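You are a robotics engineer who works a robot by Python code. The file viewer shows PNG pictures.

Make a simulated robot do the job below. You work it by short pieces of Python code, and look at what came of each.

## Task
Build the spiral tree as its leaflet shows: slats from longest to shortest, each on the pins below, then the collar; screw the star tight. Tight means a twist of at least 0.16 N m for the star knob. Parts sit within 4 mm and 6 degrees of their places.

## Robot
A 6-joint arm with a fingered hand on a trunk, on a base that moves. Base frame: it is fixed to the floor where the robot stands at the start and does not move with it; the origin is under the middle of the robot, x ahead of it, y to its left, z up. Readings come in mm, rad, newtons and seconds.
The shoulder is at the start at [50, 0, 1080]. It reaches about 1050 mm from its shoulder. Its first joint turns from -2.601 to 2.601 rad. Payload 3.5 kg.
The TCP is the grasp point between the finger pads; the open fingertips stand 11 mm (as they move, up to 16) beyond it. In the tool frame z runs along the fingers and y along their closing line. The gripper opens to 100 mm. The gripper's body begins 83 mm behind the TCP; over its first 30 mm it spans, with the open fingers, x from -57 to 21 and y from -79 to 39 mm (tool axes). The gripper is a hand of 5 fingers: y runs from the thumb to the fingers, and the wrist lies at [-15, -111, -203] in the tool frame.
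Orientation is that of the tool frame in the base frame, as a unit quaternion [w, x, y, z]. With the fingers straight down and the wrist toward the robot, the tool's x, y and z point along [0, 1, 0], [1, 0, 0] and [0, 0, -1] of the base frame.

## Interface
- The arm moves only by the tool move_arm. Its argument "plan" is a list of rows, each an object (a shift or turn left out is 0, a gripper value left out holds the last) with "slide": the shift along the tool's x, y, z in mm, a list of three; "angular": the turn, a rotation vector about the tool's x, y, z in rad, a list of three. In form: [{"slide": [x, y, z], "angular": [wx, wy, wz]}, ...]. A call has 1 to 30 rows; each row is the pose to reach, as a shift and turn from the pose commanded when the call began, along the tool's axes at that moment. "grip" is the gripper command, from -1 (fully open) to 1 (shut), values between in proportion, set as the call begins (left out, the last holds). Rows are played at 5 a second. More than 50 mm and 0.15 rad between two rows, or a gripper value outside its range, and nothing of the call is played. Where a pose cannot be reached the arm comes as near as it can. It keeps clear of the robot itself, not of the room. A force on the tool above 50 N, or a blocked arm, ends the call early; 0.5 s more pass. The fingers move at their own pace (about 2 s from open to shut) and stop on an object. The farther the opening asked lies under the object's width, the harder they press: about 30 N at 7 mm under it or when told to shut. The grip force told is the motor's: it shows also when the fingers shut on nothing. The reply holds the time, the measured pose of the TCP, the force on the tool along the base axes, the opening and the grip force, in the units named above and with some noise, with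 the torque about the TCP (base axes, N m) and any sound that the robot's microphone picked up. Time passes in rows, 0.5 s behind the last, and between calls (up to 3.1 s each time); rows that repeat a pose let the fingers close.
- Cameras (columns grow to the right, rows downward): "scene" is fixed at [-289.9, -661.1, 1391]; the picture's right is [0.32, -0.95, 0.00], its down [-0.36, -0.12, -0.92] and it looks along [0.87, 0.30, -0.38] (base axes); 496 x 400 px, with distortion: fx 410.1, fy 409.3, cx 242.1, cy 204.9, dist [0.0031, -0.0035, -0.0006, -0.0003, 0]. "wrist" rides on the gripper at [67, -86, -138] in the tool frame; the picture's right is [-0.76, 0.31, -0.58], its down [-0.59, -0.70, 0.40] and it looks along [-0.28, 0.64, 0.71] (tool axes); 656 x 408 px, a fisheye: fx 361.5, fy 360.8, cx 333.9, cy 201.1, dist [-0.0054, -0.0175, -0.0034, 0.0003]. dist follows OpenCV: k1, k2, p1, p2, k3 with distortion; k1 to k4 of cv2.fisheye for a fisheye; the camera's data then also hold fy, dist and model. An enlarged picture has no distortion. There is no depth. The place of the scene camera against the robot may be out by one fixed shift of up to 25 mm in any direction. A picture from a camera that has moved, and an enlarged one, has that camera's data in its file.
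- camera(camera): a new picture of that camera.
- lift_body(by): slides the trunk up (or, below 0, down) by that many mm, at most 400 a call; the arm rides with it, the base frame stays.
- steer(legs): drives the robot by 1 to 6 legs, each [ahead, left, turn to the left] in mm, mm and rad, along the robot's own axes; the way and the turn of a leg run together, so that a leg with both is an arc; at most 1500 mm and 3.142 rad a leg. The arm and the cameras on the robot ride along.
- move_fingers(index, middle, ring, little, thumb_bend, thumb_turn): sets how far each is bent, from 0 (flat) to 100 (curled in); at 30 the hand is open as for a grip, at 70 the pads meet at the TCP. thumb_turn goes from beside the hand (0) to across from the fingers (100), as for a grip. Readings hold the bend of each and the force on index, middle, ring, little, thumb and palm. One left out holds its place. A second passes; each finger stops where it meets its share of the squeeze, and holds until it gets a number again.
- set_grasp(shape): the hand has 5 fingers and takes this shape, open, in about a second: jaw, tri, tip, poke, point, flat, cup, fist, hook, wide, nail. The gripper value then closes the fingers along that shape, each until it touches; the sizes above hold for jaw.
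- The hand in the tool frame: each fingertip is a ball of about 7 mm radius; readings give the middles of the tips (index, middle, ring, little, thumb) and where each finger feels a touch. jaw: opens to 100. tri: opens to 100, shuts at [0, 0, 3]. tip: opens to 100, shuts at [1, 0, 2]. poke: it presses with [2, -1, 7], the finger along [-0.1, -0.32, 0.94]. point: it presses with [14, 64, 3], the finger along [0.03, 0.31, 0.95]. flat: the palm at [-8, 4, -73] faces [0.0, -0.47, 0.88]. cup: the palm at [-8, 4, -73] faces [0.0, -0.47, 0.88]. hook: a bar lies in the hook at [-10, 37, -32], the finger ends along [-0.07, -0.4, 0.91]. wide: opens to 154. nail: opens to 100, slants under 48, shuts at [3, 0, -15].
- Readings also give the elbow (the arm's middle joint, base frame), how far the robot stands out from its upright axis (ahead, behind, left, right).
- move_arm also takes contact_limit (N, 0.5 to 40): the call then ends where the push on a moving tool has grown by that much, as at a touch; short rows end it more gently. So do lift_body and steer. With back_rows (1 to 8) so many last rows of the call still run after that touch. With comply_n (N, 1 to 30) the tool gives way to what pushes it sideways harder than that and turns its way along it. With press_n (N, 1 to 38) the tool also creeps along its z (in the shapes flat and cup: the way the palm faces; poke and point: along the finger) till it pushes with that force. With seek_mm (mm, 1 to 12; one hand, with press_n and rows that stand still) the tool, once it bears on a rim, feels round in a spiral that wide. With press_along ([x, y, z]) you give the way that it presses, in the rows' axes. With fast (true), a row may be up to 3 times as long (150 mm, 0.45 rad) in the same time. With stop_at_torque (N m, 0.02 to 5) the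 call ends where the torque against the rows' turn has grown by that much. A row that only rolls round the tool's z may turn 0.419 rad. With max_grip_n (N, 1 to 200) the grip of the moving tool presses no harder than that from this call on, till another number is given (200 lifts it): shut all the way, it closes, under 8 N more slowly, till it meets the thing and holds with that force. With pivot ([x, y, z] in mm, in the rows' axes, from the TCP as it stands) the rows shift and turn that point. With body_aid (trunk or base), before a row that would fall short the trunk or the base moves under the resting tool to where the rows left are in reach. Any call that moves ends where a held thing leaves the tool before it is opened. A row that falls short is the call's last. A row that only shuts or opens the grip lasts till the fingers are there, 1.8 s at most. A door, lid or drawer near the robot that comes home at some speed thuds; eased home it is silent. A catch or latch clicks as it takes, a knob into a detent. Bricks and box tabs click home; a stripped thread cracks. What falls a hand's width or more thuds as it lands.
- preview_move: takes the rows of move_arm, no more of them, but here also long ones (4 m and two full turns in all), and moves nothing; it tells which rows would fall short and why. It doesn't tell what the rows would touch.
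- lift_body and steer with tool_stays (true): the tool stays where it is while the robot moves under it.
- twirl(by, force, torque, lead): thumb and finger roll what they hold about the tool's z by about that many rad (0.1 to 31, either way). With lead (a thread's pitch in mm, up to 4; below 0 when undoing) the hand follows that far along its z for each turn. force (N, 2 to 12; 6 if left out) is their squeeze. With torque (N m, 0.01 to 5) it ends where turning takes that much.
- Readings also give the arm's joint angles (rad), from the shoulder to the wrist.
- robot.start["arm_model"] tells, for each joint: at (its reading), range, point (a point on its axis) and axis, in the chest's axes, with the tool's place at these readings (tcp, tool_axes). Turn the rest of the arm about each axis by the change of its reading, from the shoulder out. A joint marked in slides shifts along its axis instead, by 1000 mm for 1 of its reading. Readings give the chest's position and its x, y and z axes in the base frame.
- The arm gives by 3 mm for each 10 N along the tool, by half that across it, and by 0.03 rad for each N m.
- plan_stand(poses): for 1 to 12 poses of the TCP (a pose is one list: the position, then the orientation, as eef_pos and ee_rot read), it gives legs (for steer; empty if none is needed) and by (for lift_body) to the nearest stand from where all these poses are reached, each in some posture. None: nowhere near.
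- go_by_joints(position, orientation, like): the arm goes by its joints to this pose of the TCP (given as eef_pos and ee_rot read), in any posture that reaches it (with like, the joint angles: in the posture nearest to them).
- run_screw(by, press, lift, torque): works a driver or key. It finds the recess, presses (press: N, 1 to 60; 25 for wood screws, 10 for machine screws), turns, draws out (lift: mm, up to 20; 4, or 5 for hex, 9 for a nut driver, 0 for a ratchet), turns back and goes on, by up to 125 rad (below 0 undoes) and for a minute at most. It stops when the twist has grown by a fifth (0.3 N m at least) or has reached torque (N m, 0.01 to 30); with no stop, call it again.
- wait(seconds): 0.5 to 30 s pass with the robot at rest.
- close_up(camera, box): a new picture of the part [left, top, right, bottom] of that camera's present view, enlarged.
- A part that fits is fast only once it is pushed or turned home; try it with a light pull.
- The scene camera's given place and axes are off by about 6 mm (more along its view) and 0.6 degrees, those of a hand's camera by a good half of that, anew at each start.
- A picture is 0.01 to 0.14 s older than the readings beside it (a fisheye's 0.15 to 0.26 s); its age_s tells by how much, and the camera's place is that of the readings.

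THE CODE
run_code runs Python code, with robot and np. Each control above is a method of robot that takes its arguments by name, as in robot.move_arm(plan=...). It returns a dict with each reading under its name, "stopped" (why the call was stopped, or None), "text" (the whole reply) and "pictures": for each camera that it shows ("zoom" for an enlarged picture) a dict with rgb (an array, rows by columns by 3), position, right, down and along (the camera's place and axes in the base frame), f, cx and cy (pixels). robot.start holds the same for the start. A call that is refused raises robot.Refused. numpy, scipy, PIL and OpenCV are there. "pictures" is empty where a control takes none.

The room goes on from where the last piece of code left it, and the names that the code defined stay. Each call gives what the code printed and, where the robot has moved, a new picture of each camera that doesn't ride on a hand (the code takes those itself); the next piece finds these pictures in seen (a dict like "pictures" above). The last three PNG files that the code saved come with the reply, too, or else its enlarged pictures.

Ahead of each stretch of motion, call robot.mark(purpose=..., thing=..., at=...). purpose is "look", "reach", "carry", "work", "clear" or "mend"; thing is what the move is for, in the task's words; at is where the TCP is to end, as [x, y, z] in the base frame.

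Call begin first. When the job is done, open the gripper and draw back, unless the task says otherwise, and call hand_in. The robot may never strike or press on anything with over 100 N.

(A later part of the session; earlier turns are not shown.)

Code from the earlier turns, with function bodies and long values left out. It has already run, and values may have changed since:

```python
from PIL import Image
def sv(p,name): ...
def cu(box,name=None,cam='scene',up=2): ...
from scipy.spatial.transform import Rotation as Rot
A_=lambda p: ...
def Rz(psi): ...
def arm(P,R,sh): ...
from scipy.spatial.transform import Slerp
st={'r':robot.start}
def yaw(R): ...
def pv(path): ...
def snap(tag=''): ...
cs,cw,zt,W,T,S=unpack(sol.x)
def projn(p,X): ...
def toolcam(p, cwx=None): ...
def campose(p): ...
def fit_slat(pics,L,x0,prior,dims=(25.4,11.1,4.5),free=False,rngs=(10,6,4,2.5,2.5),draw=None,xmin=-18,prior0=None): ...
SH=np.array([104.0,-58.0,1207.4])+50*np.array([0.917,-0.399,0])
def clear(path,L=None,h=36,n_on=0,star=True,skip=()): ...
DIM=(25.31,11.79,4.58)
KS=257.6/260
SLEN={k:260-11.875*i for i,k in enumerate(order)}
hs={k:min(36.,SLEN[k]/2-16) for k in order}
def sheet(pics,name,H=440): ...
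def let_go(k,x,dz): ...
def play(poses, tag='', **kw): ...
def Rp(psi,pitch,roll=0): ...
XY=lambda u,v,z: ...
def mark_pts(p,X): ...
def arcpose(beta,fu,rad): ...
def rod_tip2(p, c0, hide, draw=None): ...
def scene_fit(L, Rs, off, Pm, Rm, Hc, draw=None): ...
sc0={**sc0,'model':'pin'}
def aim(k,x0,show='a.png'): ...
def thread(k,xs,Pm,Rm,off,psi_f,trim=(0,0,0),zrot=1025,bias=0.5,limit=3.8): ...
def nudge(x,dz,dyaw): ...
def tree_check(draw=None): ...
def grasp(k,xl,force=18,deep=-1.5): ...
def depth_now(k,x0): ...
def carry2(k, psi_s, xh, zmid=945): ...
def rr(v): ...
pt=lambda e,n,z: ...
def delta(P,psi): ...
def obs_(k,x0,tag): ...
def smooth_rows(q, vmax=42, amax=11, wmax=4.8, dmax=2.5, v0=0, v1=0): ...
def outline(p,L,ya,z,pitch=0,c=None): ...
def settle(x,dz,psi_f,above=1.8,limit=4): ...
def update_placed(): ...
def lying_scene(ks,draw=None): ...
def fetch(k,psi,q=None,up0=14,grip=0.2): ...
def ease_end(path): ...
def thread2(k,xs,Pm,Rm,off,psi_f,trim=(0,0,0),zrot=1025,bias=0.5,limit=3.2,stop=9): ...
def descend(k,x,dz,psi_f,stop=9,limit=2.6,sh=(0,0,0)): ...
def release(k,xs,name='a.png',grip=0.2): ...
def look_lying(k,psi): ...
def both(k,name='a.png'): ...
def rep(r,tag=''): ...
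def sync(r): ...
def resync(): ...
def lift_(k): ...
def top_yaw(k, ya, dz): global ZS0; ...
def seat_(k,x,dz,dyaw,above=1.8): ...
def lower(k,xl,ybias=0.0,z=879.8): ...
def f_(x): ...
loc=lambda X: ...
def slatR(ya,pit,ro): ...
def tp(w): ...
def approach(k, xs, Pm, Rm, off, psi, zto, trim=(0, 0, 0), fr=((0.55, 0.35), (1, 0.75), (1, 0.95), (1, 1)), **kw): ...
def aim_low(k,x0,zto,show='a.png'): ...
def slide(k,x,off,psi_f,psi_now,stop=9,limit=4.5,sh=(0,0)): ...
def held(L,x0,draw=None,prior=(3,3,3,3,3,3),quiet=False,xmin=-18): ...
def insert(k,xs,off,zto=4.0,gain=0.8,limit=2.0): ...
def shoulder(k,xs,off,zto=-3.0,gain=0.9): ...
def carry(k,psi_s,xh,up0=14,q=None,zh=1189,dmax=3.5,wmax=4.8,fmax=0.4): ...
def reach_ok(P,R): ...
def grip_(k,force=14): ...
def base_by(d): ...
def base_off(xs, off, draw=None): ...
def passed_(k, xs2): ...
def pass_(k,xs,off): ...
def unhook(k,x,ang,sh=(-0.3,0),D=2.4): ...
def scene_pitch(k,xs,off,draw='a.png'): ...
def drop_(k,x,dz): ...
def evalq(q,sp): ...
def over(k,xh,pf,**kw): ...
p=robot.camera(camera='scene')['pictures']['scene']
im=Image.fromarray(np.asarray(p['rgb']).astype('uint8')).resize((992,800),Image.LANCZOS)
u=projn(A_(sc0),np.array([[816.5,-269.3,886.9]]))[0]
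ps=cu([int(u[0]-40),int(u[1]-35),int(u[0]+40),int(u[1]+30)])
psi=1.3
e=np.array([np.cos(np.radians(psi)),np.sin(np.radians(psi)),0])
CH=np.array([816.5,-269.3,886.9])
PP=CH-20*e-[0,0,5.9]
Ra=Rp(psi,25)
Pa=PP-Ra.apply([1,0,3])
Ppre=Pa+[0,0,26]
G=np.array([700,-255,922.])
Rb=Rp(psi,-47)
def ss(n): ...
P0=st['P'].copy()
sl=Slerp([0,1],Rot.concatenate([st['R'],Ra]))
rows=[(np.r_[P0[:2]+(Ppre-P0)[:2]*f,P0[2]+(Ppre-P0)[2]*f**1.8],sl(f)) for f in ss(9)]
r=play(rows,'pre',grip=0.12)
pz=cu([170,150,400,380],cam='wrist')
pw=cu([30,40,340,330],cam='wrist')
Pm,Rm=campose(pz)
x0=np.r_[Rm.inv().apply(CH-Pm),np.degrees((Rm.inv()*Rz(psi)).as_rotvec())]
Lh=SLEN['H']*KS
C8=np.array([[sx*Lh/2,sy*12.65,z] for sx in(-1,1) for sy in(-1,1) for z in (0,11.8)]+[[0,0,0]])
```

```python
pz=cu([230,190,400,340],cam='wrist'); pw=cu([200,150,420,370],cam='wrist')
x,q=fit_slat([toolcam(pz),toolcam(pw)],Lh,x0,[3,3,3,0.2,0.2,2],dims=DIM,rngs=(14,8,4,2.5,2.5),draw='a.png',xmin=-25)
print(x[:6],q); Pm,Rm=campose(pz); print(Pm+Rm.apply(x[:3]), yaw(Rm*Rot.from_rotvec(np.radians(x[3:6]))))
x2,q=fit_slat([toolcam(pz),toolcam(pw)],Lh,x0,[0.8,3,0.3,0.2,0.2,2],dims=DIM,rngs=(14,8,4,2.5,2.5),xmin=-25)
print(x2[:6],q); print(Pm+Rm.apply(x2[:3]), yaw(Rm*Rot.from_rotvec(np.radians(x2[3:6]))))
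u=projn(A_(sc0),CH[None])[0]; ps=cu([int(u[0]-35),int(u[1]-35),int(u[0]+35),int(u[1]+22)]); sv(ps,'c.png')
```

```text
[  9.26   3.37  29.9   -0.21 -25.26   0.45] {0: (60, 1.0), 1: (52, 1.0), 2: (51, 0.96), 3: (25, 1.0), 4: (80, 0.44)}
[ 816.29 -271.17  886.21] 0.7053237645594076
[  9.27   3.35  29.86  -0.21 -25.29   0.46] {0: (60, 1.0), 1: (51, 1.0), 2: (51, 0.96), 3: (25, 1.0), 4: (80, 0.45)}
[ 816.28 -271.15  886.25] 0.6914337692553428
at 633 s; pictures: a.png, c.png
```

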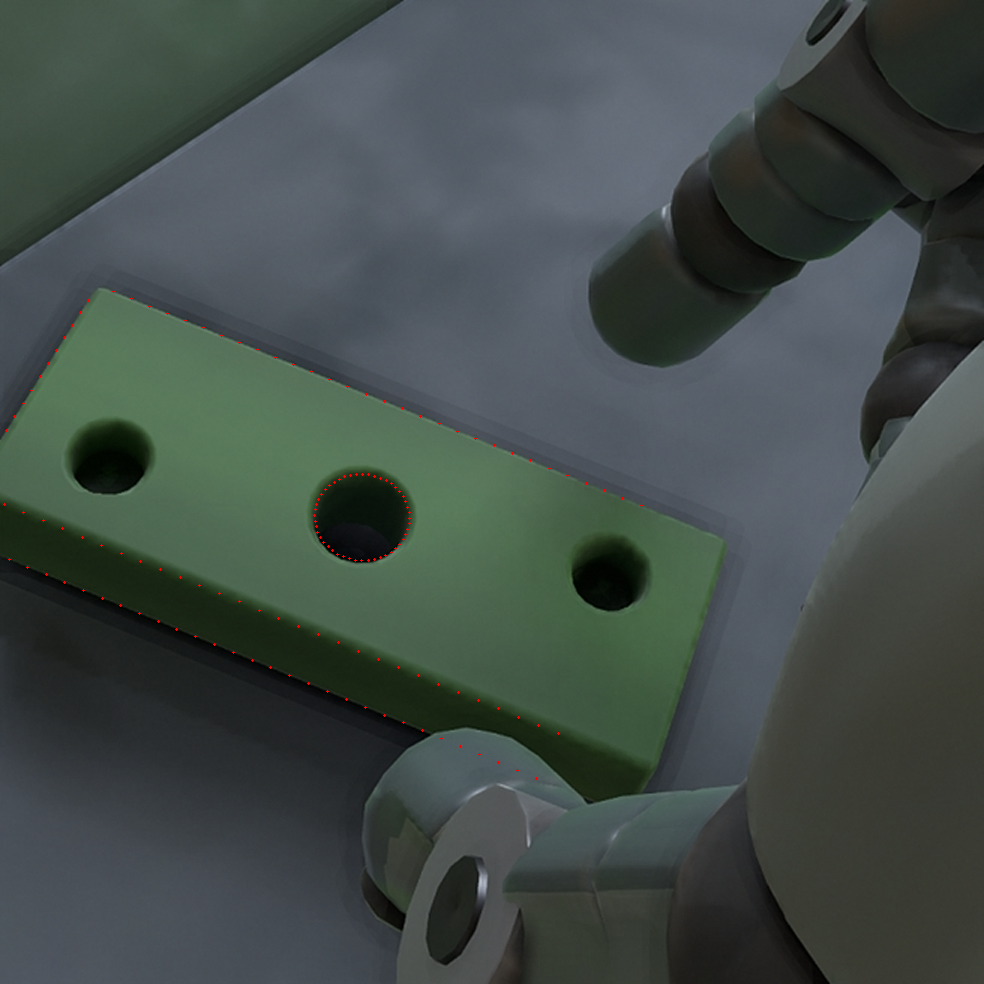

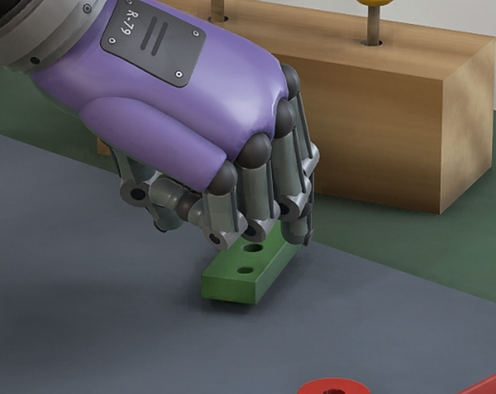

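```python
Rs_=Rot.from_rotvec(np.radians(x[3:6])); pp=x[:3]+Rs_.apply([-20,0,5.9]); print(pp)
psi=0.8; R1=Rot.from_euler('z',-0.5,degrees=True)*st['R']
P1=st['P']+st['R'].apply(pp)-R1.apply([0.2,-0.5,4.0]); print(P1)
P0=st['P'].copy(); sl=Slerp([0,1],Rot.concatenate([st['R'],R1]))
rows=[(np.r_[P0[:2]+(P1-P0)[:2]*fh,P0[2]+(P1-P0)[2]*fz],sl(fh)) for fh,fz in [(0.8,0.22),(1,0.52),(1,0.78),(1,0.93),(1,1)]]
r=play(rows,'down'); print(r['finger forces'],r.get('touch'),r['fingertips'])
pz=cu([190,140,380,320],cam='wrist'); pw=cu([170,120,420,370],cam='wrist'); Pm,Rm=campose(pz)
x0=np.r_[np.array([0.2,-0.5,4.0])-Rs_.apply([-20,0,5.9]),x[3:5],0]
x,q=fit_slat([toolcam(pz),toolcam(pw)],Lh,x0,[2,2,2,0.2,0.2,2],dims=DIM,rngs=(14,8,4,2.5,2.5),draw='a.png',xmin=-8)
Rs_=Rot.from_rotvec(np.radians(x[3:6])); print(x[:6],q,x[:3]+Rs_.apply([-20,0,5.9]))
ps=cu([int(u[0]-35),int(u[1]-35),int(u[0]+35),int(u[1]+22)]); sv(ps,'c.png')
```

```text
[-11.35   3.21  26.7 ]
[ 793.54 -273.52  883.84]
down t 633.8 P [ 792.1 -272.3  884.1] dP [-1.44  1.22  0.26] dR [-0.04  0.04 -0.1 ] yaw 0.7 F [0.2, -0.6, -0.1] T [0.0, 0.01, 0.01] w 44.0 gf 0.0 
[0.1, 0.0, 0.0, 0.0, 0.1, 0.1] None [[0.1, 28.3, 4.0], [-9.3, -10.8, -32.4], [-23.6, -16.9, -40.7], [-33.6, -16.1, -48.0], [1.0, -29.7, 3.3]]
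[ 19.72  -1.38  10.44  -0.53 -25.37  -0.03] {0: (42, 1.0), 1: (19, 0.79), 2: (42, 1.0), 3: (28, 1.0), 4: (72, 0.58)} [-0.88 -1.36  7.2 ]
at 634 s; pictures: scene, a.png, c.png
```

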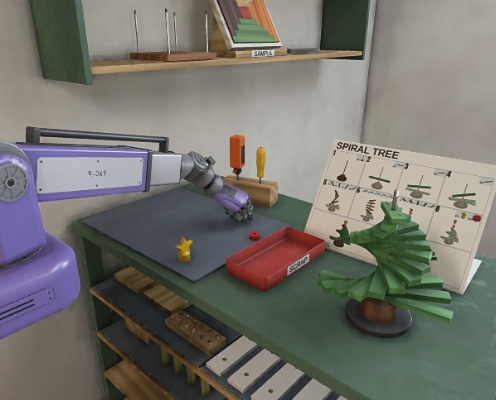

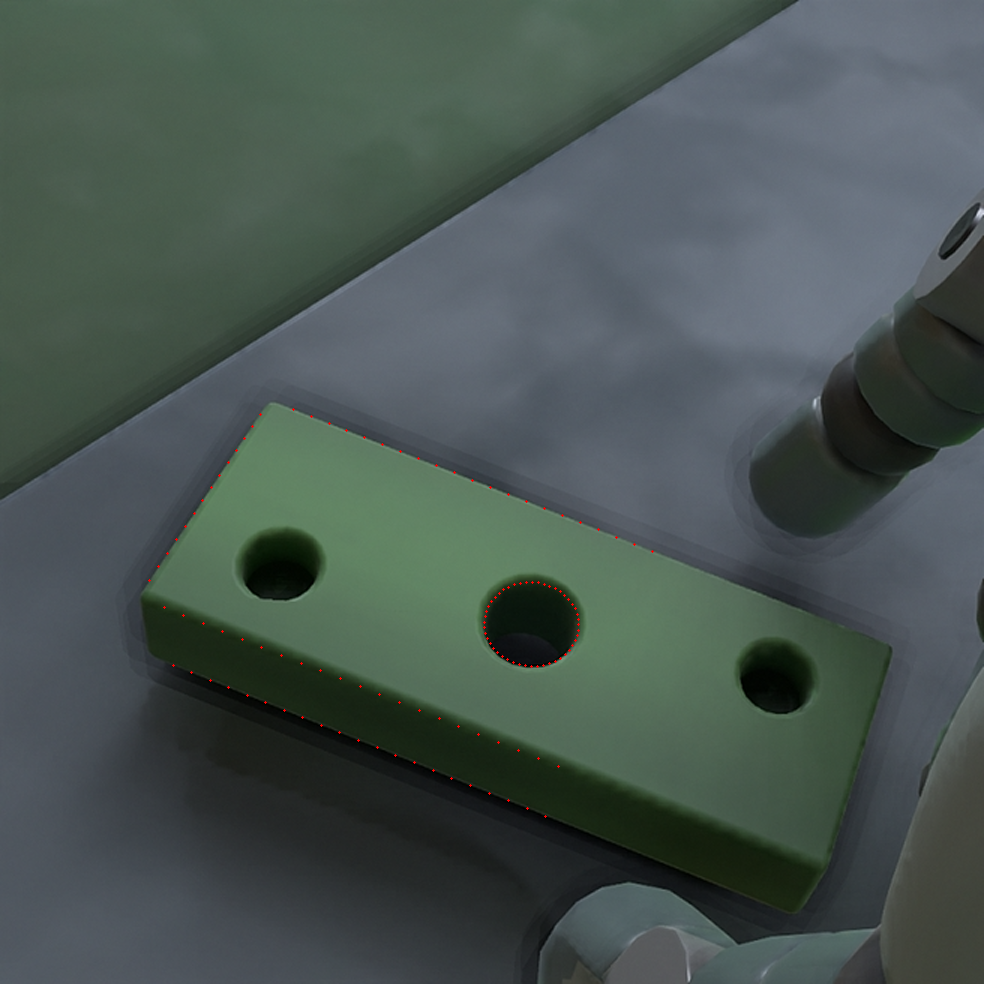

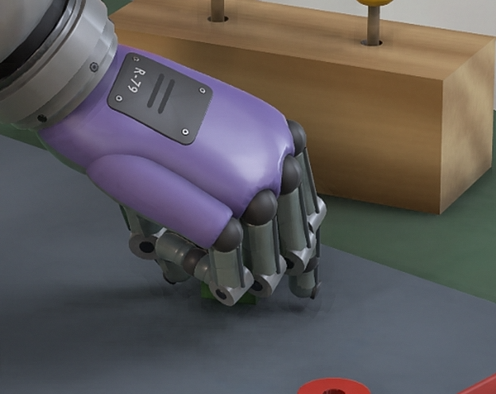

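```python
rows=[(st['P']+[0,0,-0.9],st['R'])]*7
r=play(rows,'grip',grip=1,max_grip_n=9); print(r['finger forces'],r.get('touch'),r['fingertips'])
if r['grip_force']<7.5: r=robot.wait(seconds=0.5); rep(r,'wait'); print(r['finger forces'],r.get('touch'))
pz=cu([190,140,380,320],cam='wrist'); pw=cu([170,120,420,370],cam='wrist'); Pm,Rm=campose(pz)
x,q=fit_slat([toolcam(pz),toolcam(pw)],Lh,x0,[2,2,2,3,3,2],dims=(25.31,11.79,4.9),rngs=(14,8,4,2.5,2.5),draw='a.png',xmin=-8)
Rs_=Rot.from_rotvec(np.radians(x[3:6])); print(x[:6],q,x[:3]+Rs_.apply([-20,0,5.9]),Pm+Rm.apply(x[:3]))
```

```text
grip t 636.6 P [ 792.9 -273.4  883.8] dP [-0.64  0.12  0.86] dR [-0.04  0.04 -0.1 ] yaw 0.7 F [-0.2, -0.2, 0.1] T [0.0, -0.02, 0.0] w 20.9 gf 8.5 
[8.2, 0.0, 0.1, 0.0, 8.2, 0.1] [[1.0, 10.9, 2.6], None, None, None, [-0.3, -14.7, 3.6]] [[0.8, 14.9, 3.1], [-7.6, -15.6, -49.0], [-22.8, -19.3, -54.8], [-31.9, -17.1, -62.6], [0.0, -20.4, 2.7]]
[ 20.54  -1.35   7.14   3.67 -25.28  -0.73] {0: (42, 1.0), 1: (40, 1.0), 2: (42, 0.98), 3: (28, 0.82), 4: (81, 0.67)} [-0.07 -1.17  3.93] [ 816.48 -271.15  886.17]
at 637 s; pictures: scene, a.png
```

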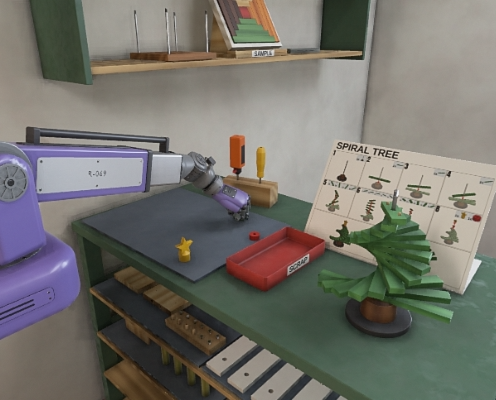

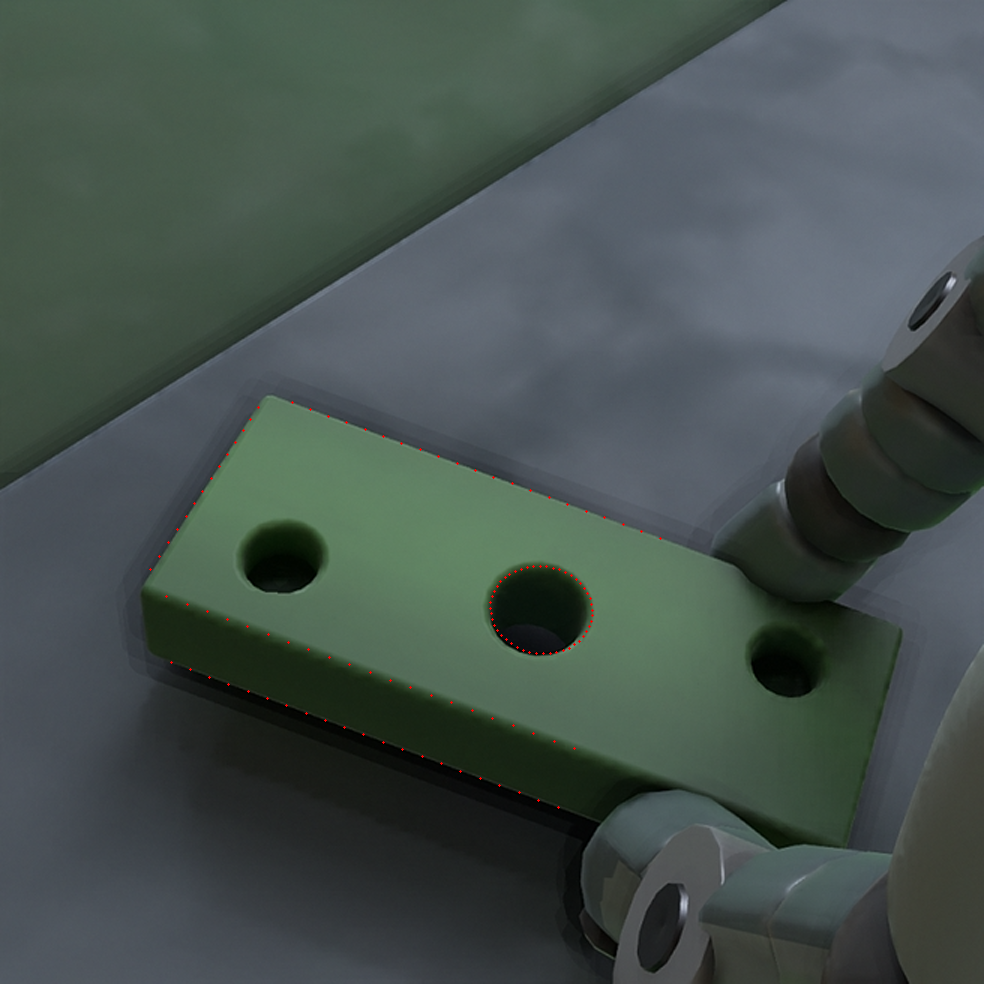

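```python
PC=np.array([0.3,-1.9,3.1])
pin0=st['P']+st['R'].apply(PC); print(pin0)
robot.mark(purpose='mend',thing='slat 17 (upside down)',at=[700,-255,931])
Gp=np.array([698,-253,869.3+54.1+7])
rows=[(st['P']+[0,0,3],st['R']),(st['P']+[0,0,8],st['R'])]
for f in ss(15):
    th=72*f; R=Rp(psi,25-th); t=np.radians(th)
    z=869.3+max(55*np.sin(t)+6*np.cos(t),42*np.sin(t)+11.5*np.cos(t))+12-5*f**3
    pnt=np.r_[pin0[:2]+(Gp-pin0)[:2]*f,z]; rows.append((pnt-R.apply(PC),R))
print(clear(rows))
r=play(rows,'swing'); print(r['finger forces'],r.get('touch'))
pz=cu([190,140,380,320],cam='wrist'); pw=cu([170,120,420,370],cam='wrist'); Pm,Rm=campose(pz)
x,q=fit_slat([toolcam(pz),toolcam(pw)],Lh,x[:6],[2,2,2,3,3,2],dims=(25.31,11.79,4.9),rngs=(14,8,4,2.5,2.5),draw='a.png',xmin=-8)
Rs_=Rot.from_rotvec(np.radians(x[3:6])); print(x[:6],q,x[:3]+Rs_.apply([-20,0,5.9]))
print([ (Pm+Rm.apply(x[:3]+Rs_.apply([Lh/2,sy*12.65,z]))).round(1) for sy in(-1,1) for z in (0,11.8)])
u=projn(A_(sc0),np.array([[720,-255,900.]]))[0]; BX=[int(u[0]-45),int(u[1]-45),int(u[0]+45),int(u[1]+27)]; sv(cu(BX),'c.png')
```

```text
[ 795.09 -271.59  880.26]
{'rod': 456, 'shelf': 114, 'wall': 222, 'driver': 54, 'leaf': 136, 'tray': 74, 'star': 114}
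swing t 640.3 P [ 698.1 -253.9  932.5] dP [-1.99  0.97 -0.3 ] dR [-0.04 -0.08 -0.03] yaw 0.7 F [0.4, 0.2, -1.3] T [0.0, 0.01, -0.01] w 17.6 gf 9.2 
[9.8, 0.0, 0.0, 0.0, 9.9, 0.0] [[1.6, 11.1, 2.4], None, None, None, [0.5, -15.1, 2.8]]
[ 21.34  -0.72   7.61   3.48 -25.62   1.38] {0: (42, 1.0), 1: (42, 1.0), 2: (42, 1.0), 3: (26, 0.62), 4: (74, 0.64)} [ 0.77 -1.3   4.26]
[array([ 721.1, -241.1,  879.2]), array([ 709.9, -240.5,  875.6]), array([ 719.9, -266.3,  879. ]), array([ 708.6, -265.8,  875.5])]
at 640 s; pictures: scene, a.png, c.png
```

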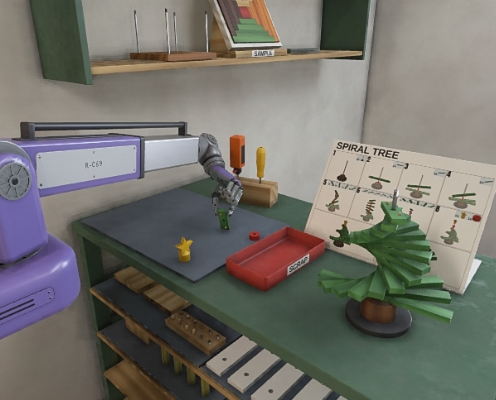

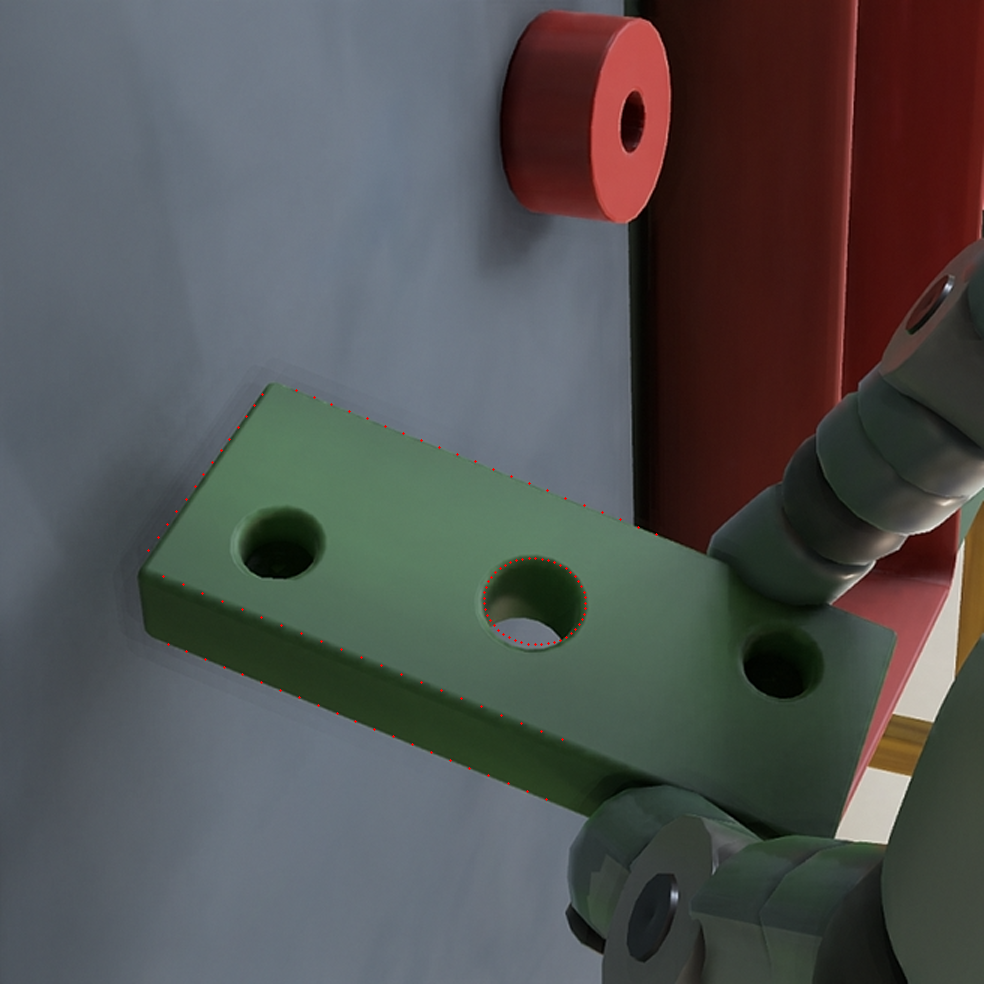

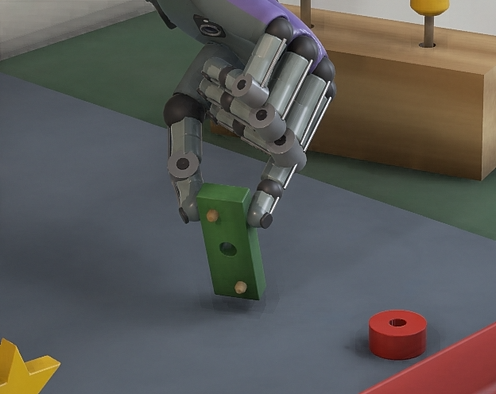

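```python
pin=st['P']+st['R'].apply(PC); print(pin)
def arc(th,c1,pre):
    # pinch point for slat angle th, rolling over its end on the mat; c1 = first corner
    t=np.radians(th); d=np.array([np.cos(t),-np.sin(t)]); n=np.array([-np.sin(t),-np.cos(t)])
    p=(-55*d-5.9*n) if th<=90 else (np.array([11.8,0])-55*d+5.9*n)
    return np.array([c1[0]+p[0]*e[0],c1[1]+p[0]*e[1],c1[2]+p[1]-pre])
e=np.array([np.cos(np.radians(psi)),np.sin(np.radians(psi)),0])
c1=pin-arc(72.6,np.zeros(3),0); print(c1)
R=st['R']; P0=st['P'].copy()
r=play([(P0-[0,0,z],R) for z in (3.5,6.5,9)],'touch',contact_limit=1.5); print(r['finger forces'],r.get('touch'))
pz=cu([190,140,380,320],cam='wrist'); pw=cu([170,120,420,370],cam='wrist'); Pm,Rm=campose(pz)
x,q=fit_slat([toolcam(pz),toolcam(pw)],Lh,x[:6],[2,2,2,3,6,2],dims=(25.31,11.79,4.9),rngs=(14,8,4,2.5,2.5),xmin=-8)
Rs_=Rot.from_rotvec(np.radians(x[3:6])); print(x[:6],q,x[:3]+Rs_.apply([-20,0,5.9]))
print([ (Pm+Rm.apply(x[:3]+Rs_.apply([Lh/2,sy*12.65,z]))).round(1) for sy in(-1,1) for z in (0,11.8)])
sv(cu(BX),'c.png')
```

```text
[ 698.   -253.    930.46]
[ 708.82 -252.85  876.21]
touch t 641.7 P [ 698.9 -253.8  926.8] dP [-1.19  1.07  3.  ] dR [-0.04 -0.08 -0.03] yaw 0.7 F [0.2, -0.7, 0.2] T [-0.01, -0.03, 0.02] w 17.6 gf 9.1 STOP stopped in row 3: the force on the tool changed by as much as was asked; the commanded pose now lies on the row's line, as far along as the tool got
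[10.1, 0.0, 0.1, 0.1, 9.7, 0.1] [[0.6, 11.1, 2.7], None, None, None, [-0.3, -14.6, 2.9]]
[ 20.95  -0.98   7.18   2.95 -26.21   1.48] {0: (42, 1.0), 1: (42, 0.98), 2: (42, 1.0), 3: (28, 0.61), 4: (75, 0.61)} [ 0.41 -1.58  3.63]
[array([ 720.1, -240.5,  873.8]), array([ 708.9, -240.1,  870.4]), array([ 719.1, -265.8,  873.8]), array([ 707.8, -265.3,  870.4])]
at 642 s; pictures: scene, c.png
```

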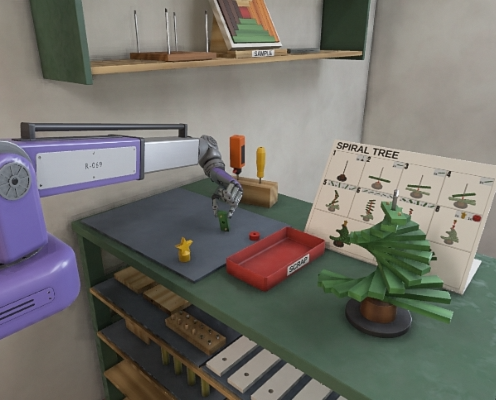

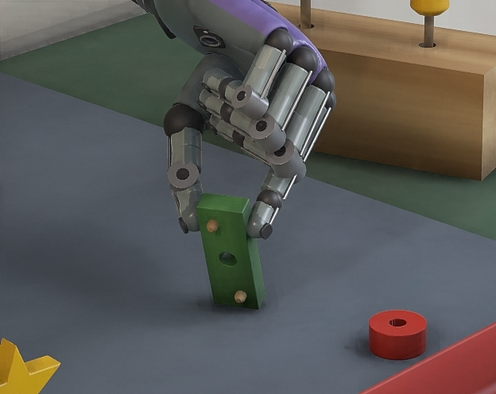

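```python
pin=st['P']+st['R'].apply(PC); c1=pin-arc(73,np.zeros(3),0); print(c1); R=Rp(psi,-47)
ths=[74,77,82,88,95,102,109,115,118]
rows=[(arc(t,c1,1.3+(0.5 if t>100 else 0))-R.apply(PC),R) for t in ths]
r=play(rows,'roll'); print(r['finger forces'],r.get('touch'))
sv(cu(BX),'c.png'); sv(cu([170,120,420,370],cam='wrist'),'a.png')
```

```text
[ 707.25 -251.78  870.14]
roll t 643.8 P [ 743.2 -253.8  923. ] dP [ 1.45 -0.6   0.99] dR [-0.04 -0.08 -0.03] yaw 0.7 F [-0.2, 0.3, 3.6] T [-0.04, 0.01, -0.03] w 18.1 gf 8.7 
[8.2, 0.0, 0.0, 0.1, 8.9, 0.1] [[1.5, 13.1, 3.6], None, None, None, [-0.7, -12.7, 2.8]]
at 644 s; pictures: scene, c.png, a.png
```

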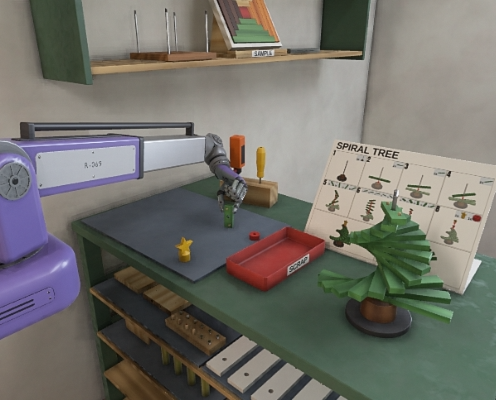

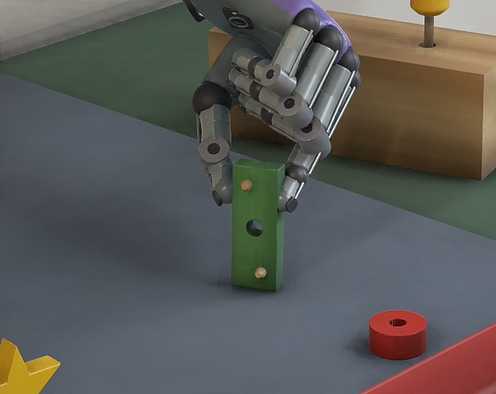

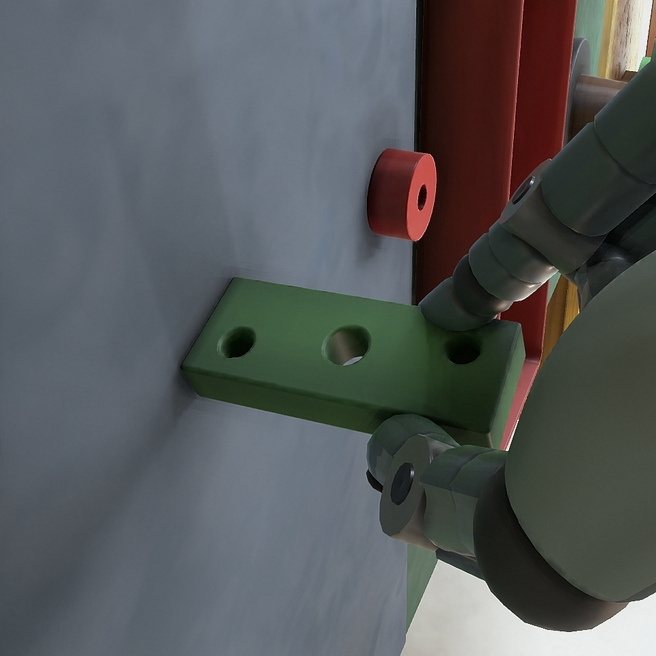

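```python
def flipfit(th_list,draw='a.png'):
    pz=cu([190,140,380,320],cam='wrist'); pw=cu([170,120,420,370],cam='wrist'); Pm,Rm=campose(pz); best=None
    for th in th_list:
      for a in (20,16):
        Rg=Rm.inv()*Rp(psi,-th); xi=np.r_[np.array([0.4,-0.5,3.5])-Rg.apply([-a,0,5.9]),np.degrees(Rg.as_rotvec())]
        x,q=fit_slat([toolcam(pz),toolcam(pw)],Lh,xi,[3,3,3,4,6,4],dims=(25.31,11.79,4.9),rngs=(16,8,4,2.5,2.5),xmin=-8)
        sc=sum(n*f for n,f in q.values())
        if best is None or sc>best[0]: best=(sc,x,q)
    sc,x,q=best; fit_slat([toolcam(pz),toolcam(pw)],Lh,x[:6],[3,3,3,4,6,4],dims=(25.31,11.79,4.9),rngs=(2.5,),xmin=-8,draw=draw)
    Rs_=Rot.from_rotvec(np.radians(x[3:6])); d=(Rm*Rs_).apply([1,0,0])
    print(x[:6],q,'theta',np.degrees(np.arctan2(-d[2],d@e)),'pinch in slat',Rs_.inv().apply(np.array([0.4,0,3.2])-x[:3]))
    print([ (Pm+Rm.apply(x[:3]+Rs_.apply([Lh/2,sy*12.65,z]))).round(1) for sy in(-1,1) for z in (0,11.8)]); return x
x=flipfit([85,92,99,106,113])
```

```text
[ 15.68   1.12  12.45   2.23 -47.15   1.06] {0: (42, 1.0), 1: (42, 1.0), 2: (42, 1.0), 3: (28, 0.71), 4: (80, 0.7)} theta 94.04339529277345 pinch in slat [-17.18  -0.89   4.95]
[array([ 743.1, -243.9,  869.8]), array([ 731.4, -243.6,  870.7]), array([ 742.5, -269.2,  870. ]), array([ 730.7, -268.9,  870.9])]
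at 644 s; pictures: a.png
```

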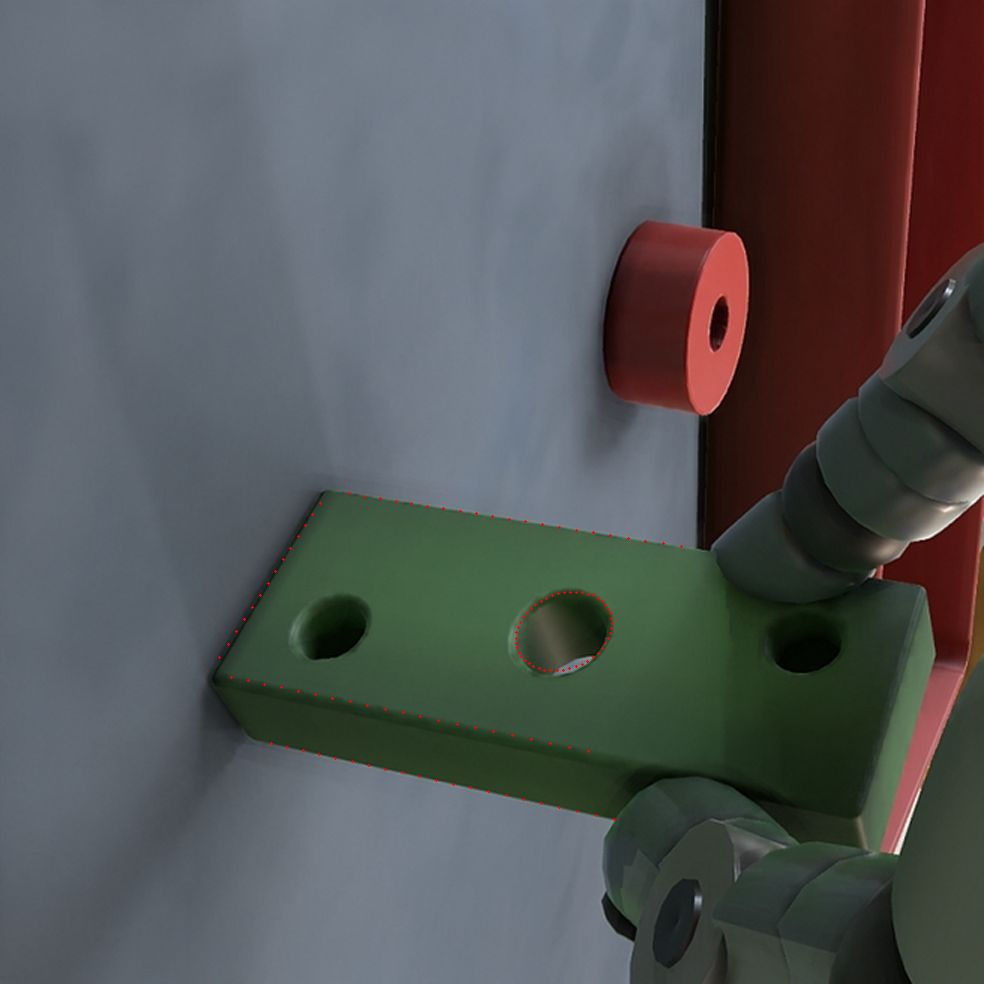

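```python
PC=np.array([0.4,0,3.2]); pin=st['P']+st['R'].apply(PC)
def arc2(th,c2,pre,L0=51.8,k=5):
    t=np.radians(th); d=np.array([np.cos(t),-np.sin(t)]); n=np.array([-np.sin(t),-np.cos(t)]); L=L0-k*np.radians(min(th,130)-94)
    p=-L*d+4.95*n; return np.array([c2[0]+p[0]*e[0],c2[1]+p[0]*e[1],c2[2]+p[1]-pre])
c2=pin-arc2(94,np.zeros(3),1.5); print(c2); c2=c2-48*e; R=Rp(psi,-47); b=arc2(94,c2,1.5)
rows=[(pin+(b-pin)*f+[0,0,z]-R.apply(PC),R) for f,z in [(0,3),(0.12,6),(0.45,7),(0.82,6.5),(1,4),(1,1.5),(1,0)]]
rows+=[(arc2(t,c2,1.7)-R.apply(PC),R) for t in (96,100,105,111,117,122,125)]
print(clear(rows))
r=play(rows,'roll',max_grip_n=6); print(r['finger forces'],r.get('touch'))
x=flipfit([94,101,108,115,122,129]); sv(cu(BX),'c.png')
```

```text
[ 741.01 -253.21  869.01]
{'rod': 462, 'shelf': 121, 'wall': 205, 'driver': 16, 'leaf': 156, 'tray': 80, 'star': 132}
roll t 647.0 P [ 719.6 -254.3  912. ] dP [ 0.42 -0.78 -0.84] dR [-0.15  0.03  0.01] yaw 0.7 F [0.0, 0.8, 0.9] T [-0.02, 0.01, 0.0] w 18.0 gf 5.5 
[5.3, 0.0, 0.1, 0.0, 4.9, 0.0] [[1.4, 12.9, 2.7], None, None, None, [0.9, -13.3, 1.9]]
[  7.43   1.68  17.21   0.6  -77.59  -0.97] {0: (42, 1.0), 1: (10, 1.0), 2: (30, 0.93), 3: (25, 0.8), 4: (87, 0.8)} theta 124.48611391211992 pinch in slat [-15.16  -1.97   3.85]
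[array([ 694.1, -243.2,  867.5]), array([ 684.4, -243.4,  874.2]), array([ 694.4, -268.5,  867.1]), array([ 684.6, -268.7,  873.8])]
at 647 s; pictures: scene, a.png, c.png
```

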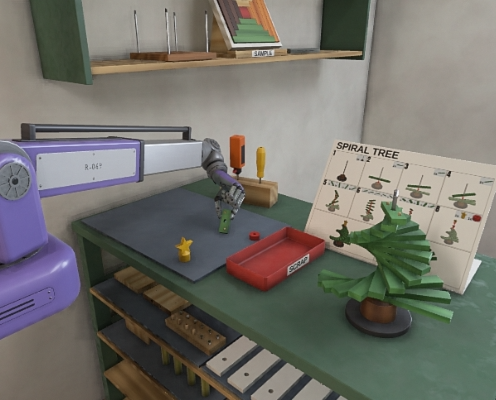

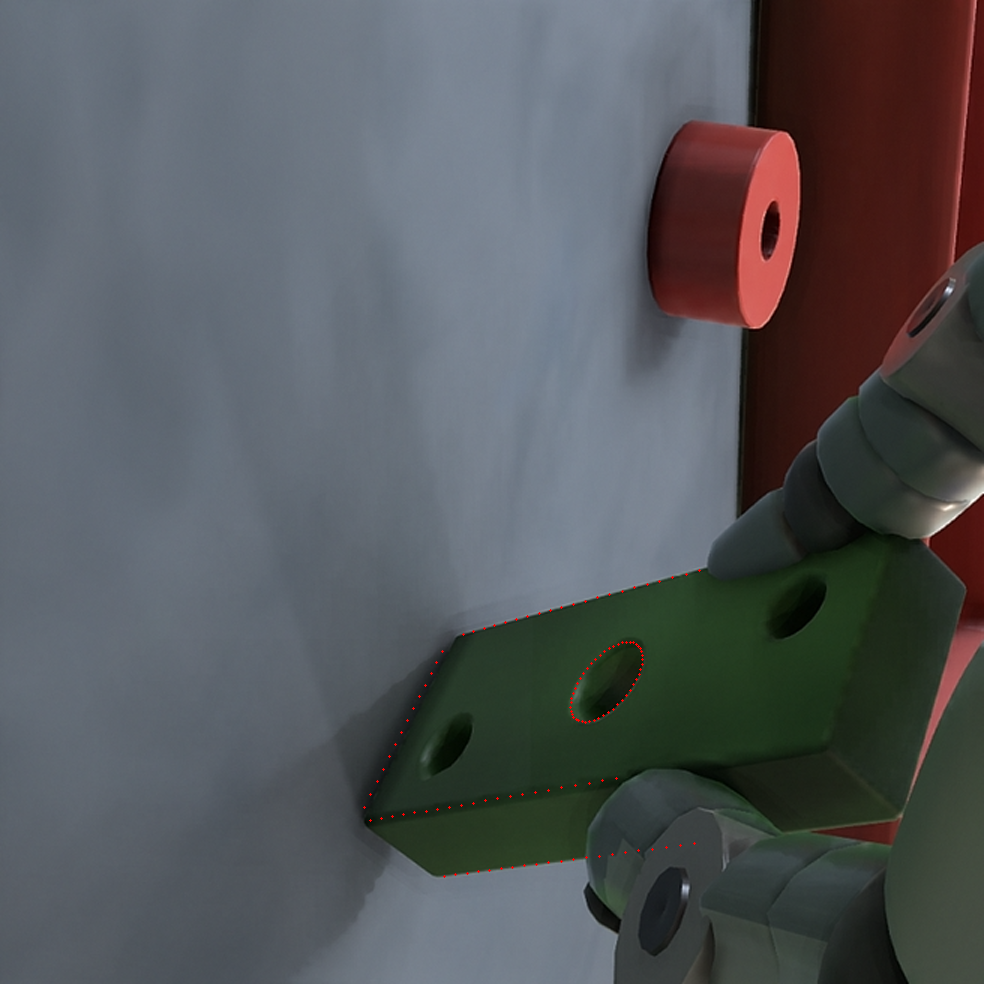

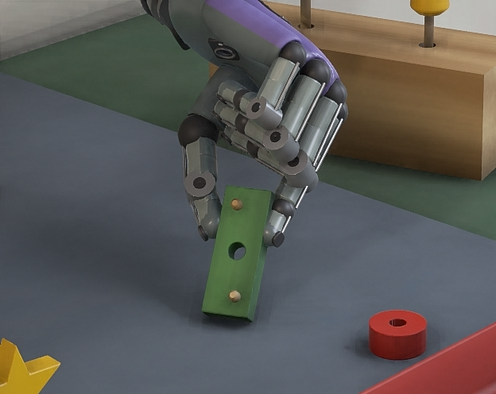

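```python
pin=st['P']+st['R'].apply(PC)
def arc3(th,c2,L=50,o=4.3):
    t=np.radians(th); d=np.array([np.cos(t),-np.sin(t)]); n=np.array([-np.sin(t),-np.cos(t)]); p=-L*d+o*n
    return np.array([c2[0]+p[0]*e[0],c2[1]+p[0]*e[1],c2[2]+p[1]])
c2=pin-arc3(124.5,np.zeros(3)); print(c2)
rows=[]
for f in ss(9):
    th=124.5+(171-124.5)*f; R=Rp(psi,-47+5*f); p=arc3(th,c2+[0,0,(869.3-c2[2])*f]); rows.append((p-R.apply(PC),R))
print(clear(rows),rows[-1][0])
r=play(rows,'roll'); print(r['finger forces'],r.get('touch'))
sv(cu(BX),'c.png'); sv(cu([170,120,420,370],cam='wrist'),'a.png')
```

```text
[ 692.34 -253.89  866.73]
{'rod': 477, 'shelf': 132, 'wall': 210, 'driver': 27, 'leaf': 156, 'tray': 88, 'star': 129} [ 742.89 -253.19  884.01]
roll t 649.2 P [ 743.3 -252.6  884.1] dP [0.41 0.59 0.09] dR [ 0.07 -0.06  0.03] yaw 0.9 F [-0.1, 0.2, 0.8] T [0.04, 0.03, -0.01] w 18.0 gf 6.1 
[5.1, 0.0, 0.1, 0.1, 5.2, 0.1] [[0.9, 13.5, 2.4], None, None, None, [0.8, -13.6, 2.1]]
at 649 s; pictures: scene, c.png, a.png
```

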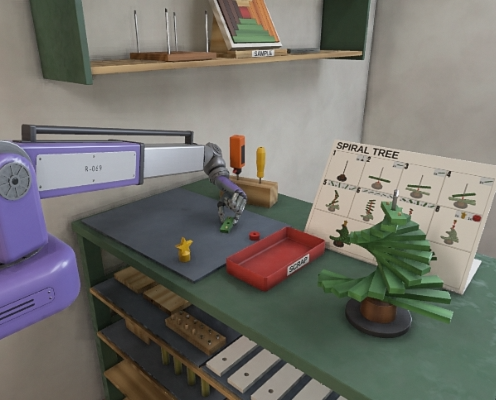

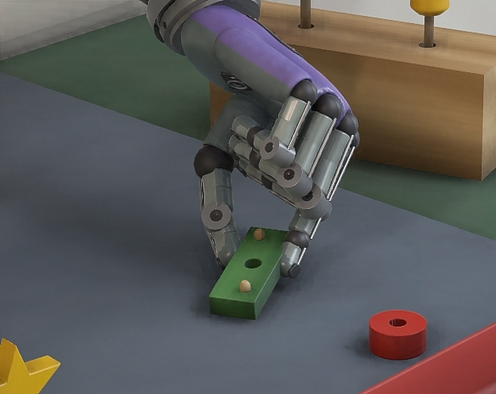

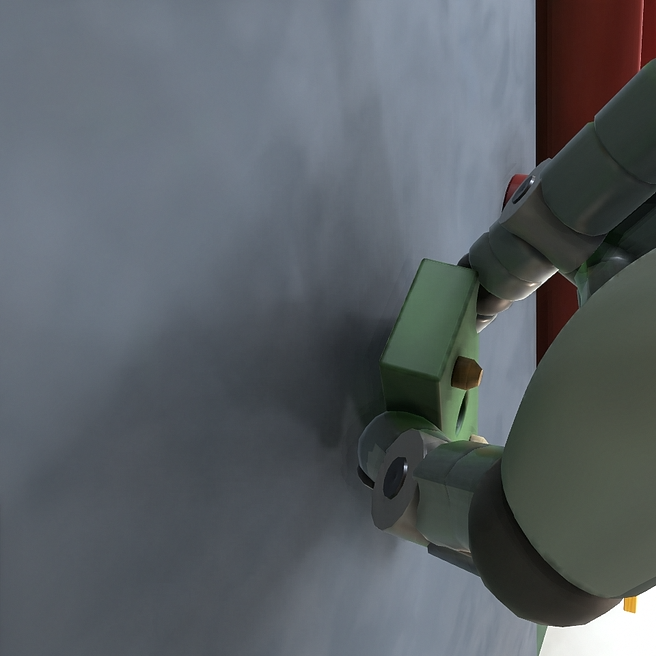

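```python
robot.mark(purpose='mend',thing='slat 17 (70 mm)',at=[715,-254,906])
r=play([(st['P'].copy(),st['R'])]*3,'open',grip=0.15)
print(r['finger forces'])
P0=st['P'].copy(); P1=np.array([715,-254.3,906.]); sl=Slerp([0,1],Rot.concatenate([st['R'],Rz(psi)]))
rows=[(np.r_[P0[:2]+(P1-P0)[:2]*f,P0[2]+(P1-P0)[2]*min(1,f*1.2)**0.6],sl(f)) for f in ss(9)]
r=play(rows,'up')
r=robot.set_grasp(shape='tri'); rep(r,'tri')
S['H']=np.array([728,-254,np.radians(psi),70.39])
sv(cu(BX),'c.png')
xl,q_,pw=look_lying('H',psi); sv(pw,'a.png')
```

```text
open t 654.8 P [ 743.5 -252.3  884. ] dP [ 0.61  0.89 -0.01] dR [ 0.07 -0.06  0.03] yaw 0.9 F [1.0, 0.4, 0.1] T [-0.04, 0.03, 0.03] w 35.6 gf 0.0 
[0.0, 0.1, 0.0, 0.0, 0.0, 0.1]
up t 657.3 P [ 714.6 -253.4  906.4] dP [-0.4  0.9  0.4] dR [-0.23 -0.    0.  ] yaw 0.8 F [0.0, -0.1, -0.1] T [-0.02, 0.0, -0.01] w 35.6 gf 0.0 
tri t 658.3 P [ 714.7 -253.3  906.4] dP [-0.3  1.   0.4] dR [-0.23 -0.    0.  ] yaw 0.8 F [1.0, -0.2, 0.0] T [0.0, -0.04, -0.02] w 96.3 gf 0.0 
lying [10.49  0.54 24.88  0.05 -0.02 -0.8 ] vs [10.95 -0.38 24.99] [(52, 1.0), (52, 1.0), (50, 0.88), (9, 0.44), (44, 0.59)]
at 658 s; pictures: scene, c.png, a.png
```

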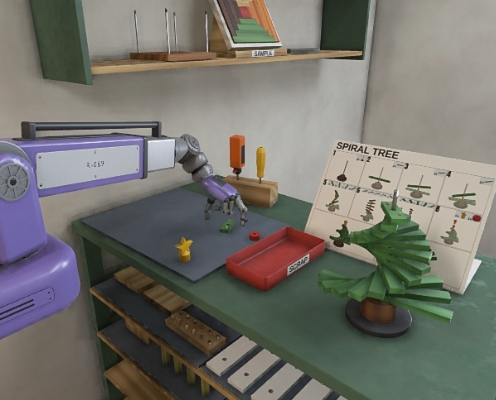

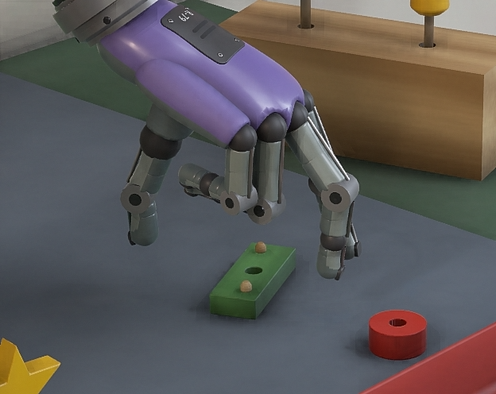

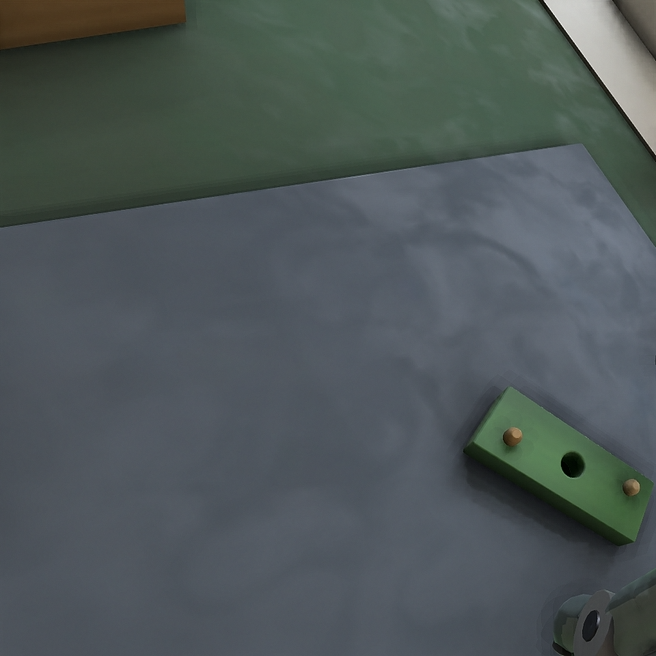

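```python
pz=cu([170,150,400,380],cam='wrist'); pw=cu([30,40,340,330],cam='wrist')
for dx in (-2,0,2):
    x,q=fit_slat([toolcam(pz),toolcam(pw)],Lh,xl+[dx,0,0,0,0,0],[3,3,0.3,0.1,0.1,2],dims=DIM,rngs=(10,6,4,2.5,2.5),draw='a.png',xmin=-25); print(x[:6],q)
```

```text
[ 7.63  0.49 24.74  0.01 -0.01 -0.79] {0: (59, 0.98), 1: (60, 1.0), 2: (59, 0.88), 3: (11, 0.55), 4: (33, 0.61)}
[ 9.87  0.54 24.89 -0.01  0.02 -0.8 ] {0: (60, 0.98), 1: (60, 1.0), 2: (60, 0.87), 3: (7, 0.86), 4: (43, 0.44)}
[13.29  0.55 24.98 -0.03 -0.02 -0.73] {0: (60, 1.0), 1: (60, 1.0), 2: (60, 0.8), 3: (4, 0.75), 4: (35, 0.57)}
at 658 s; pictures: a.png
```

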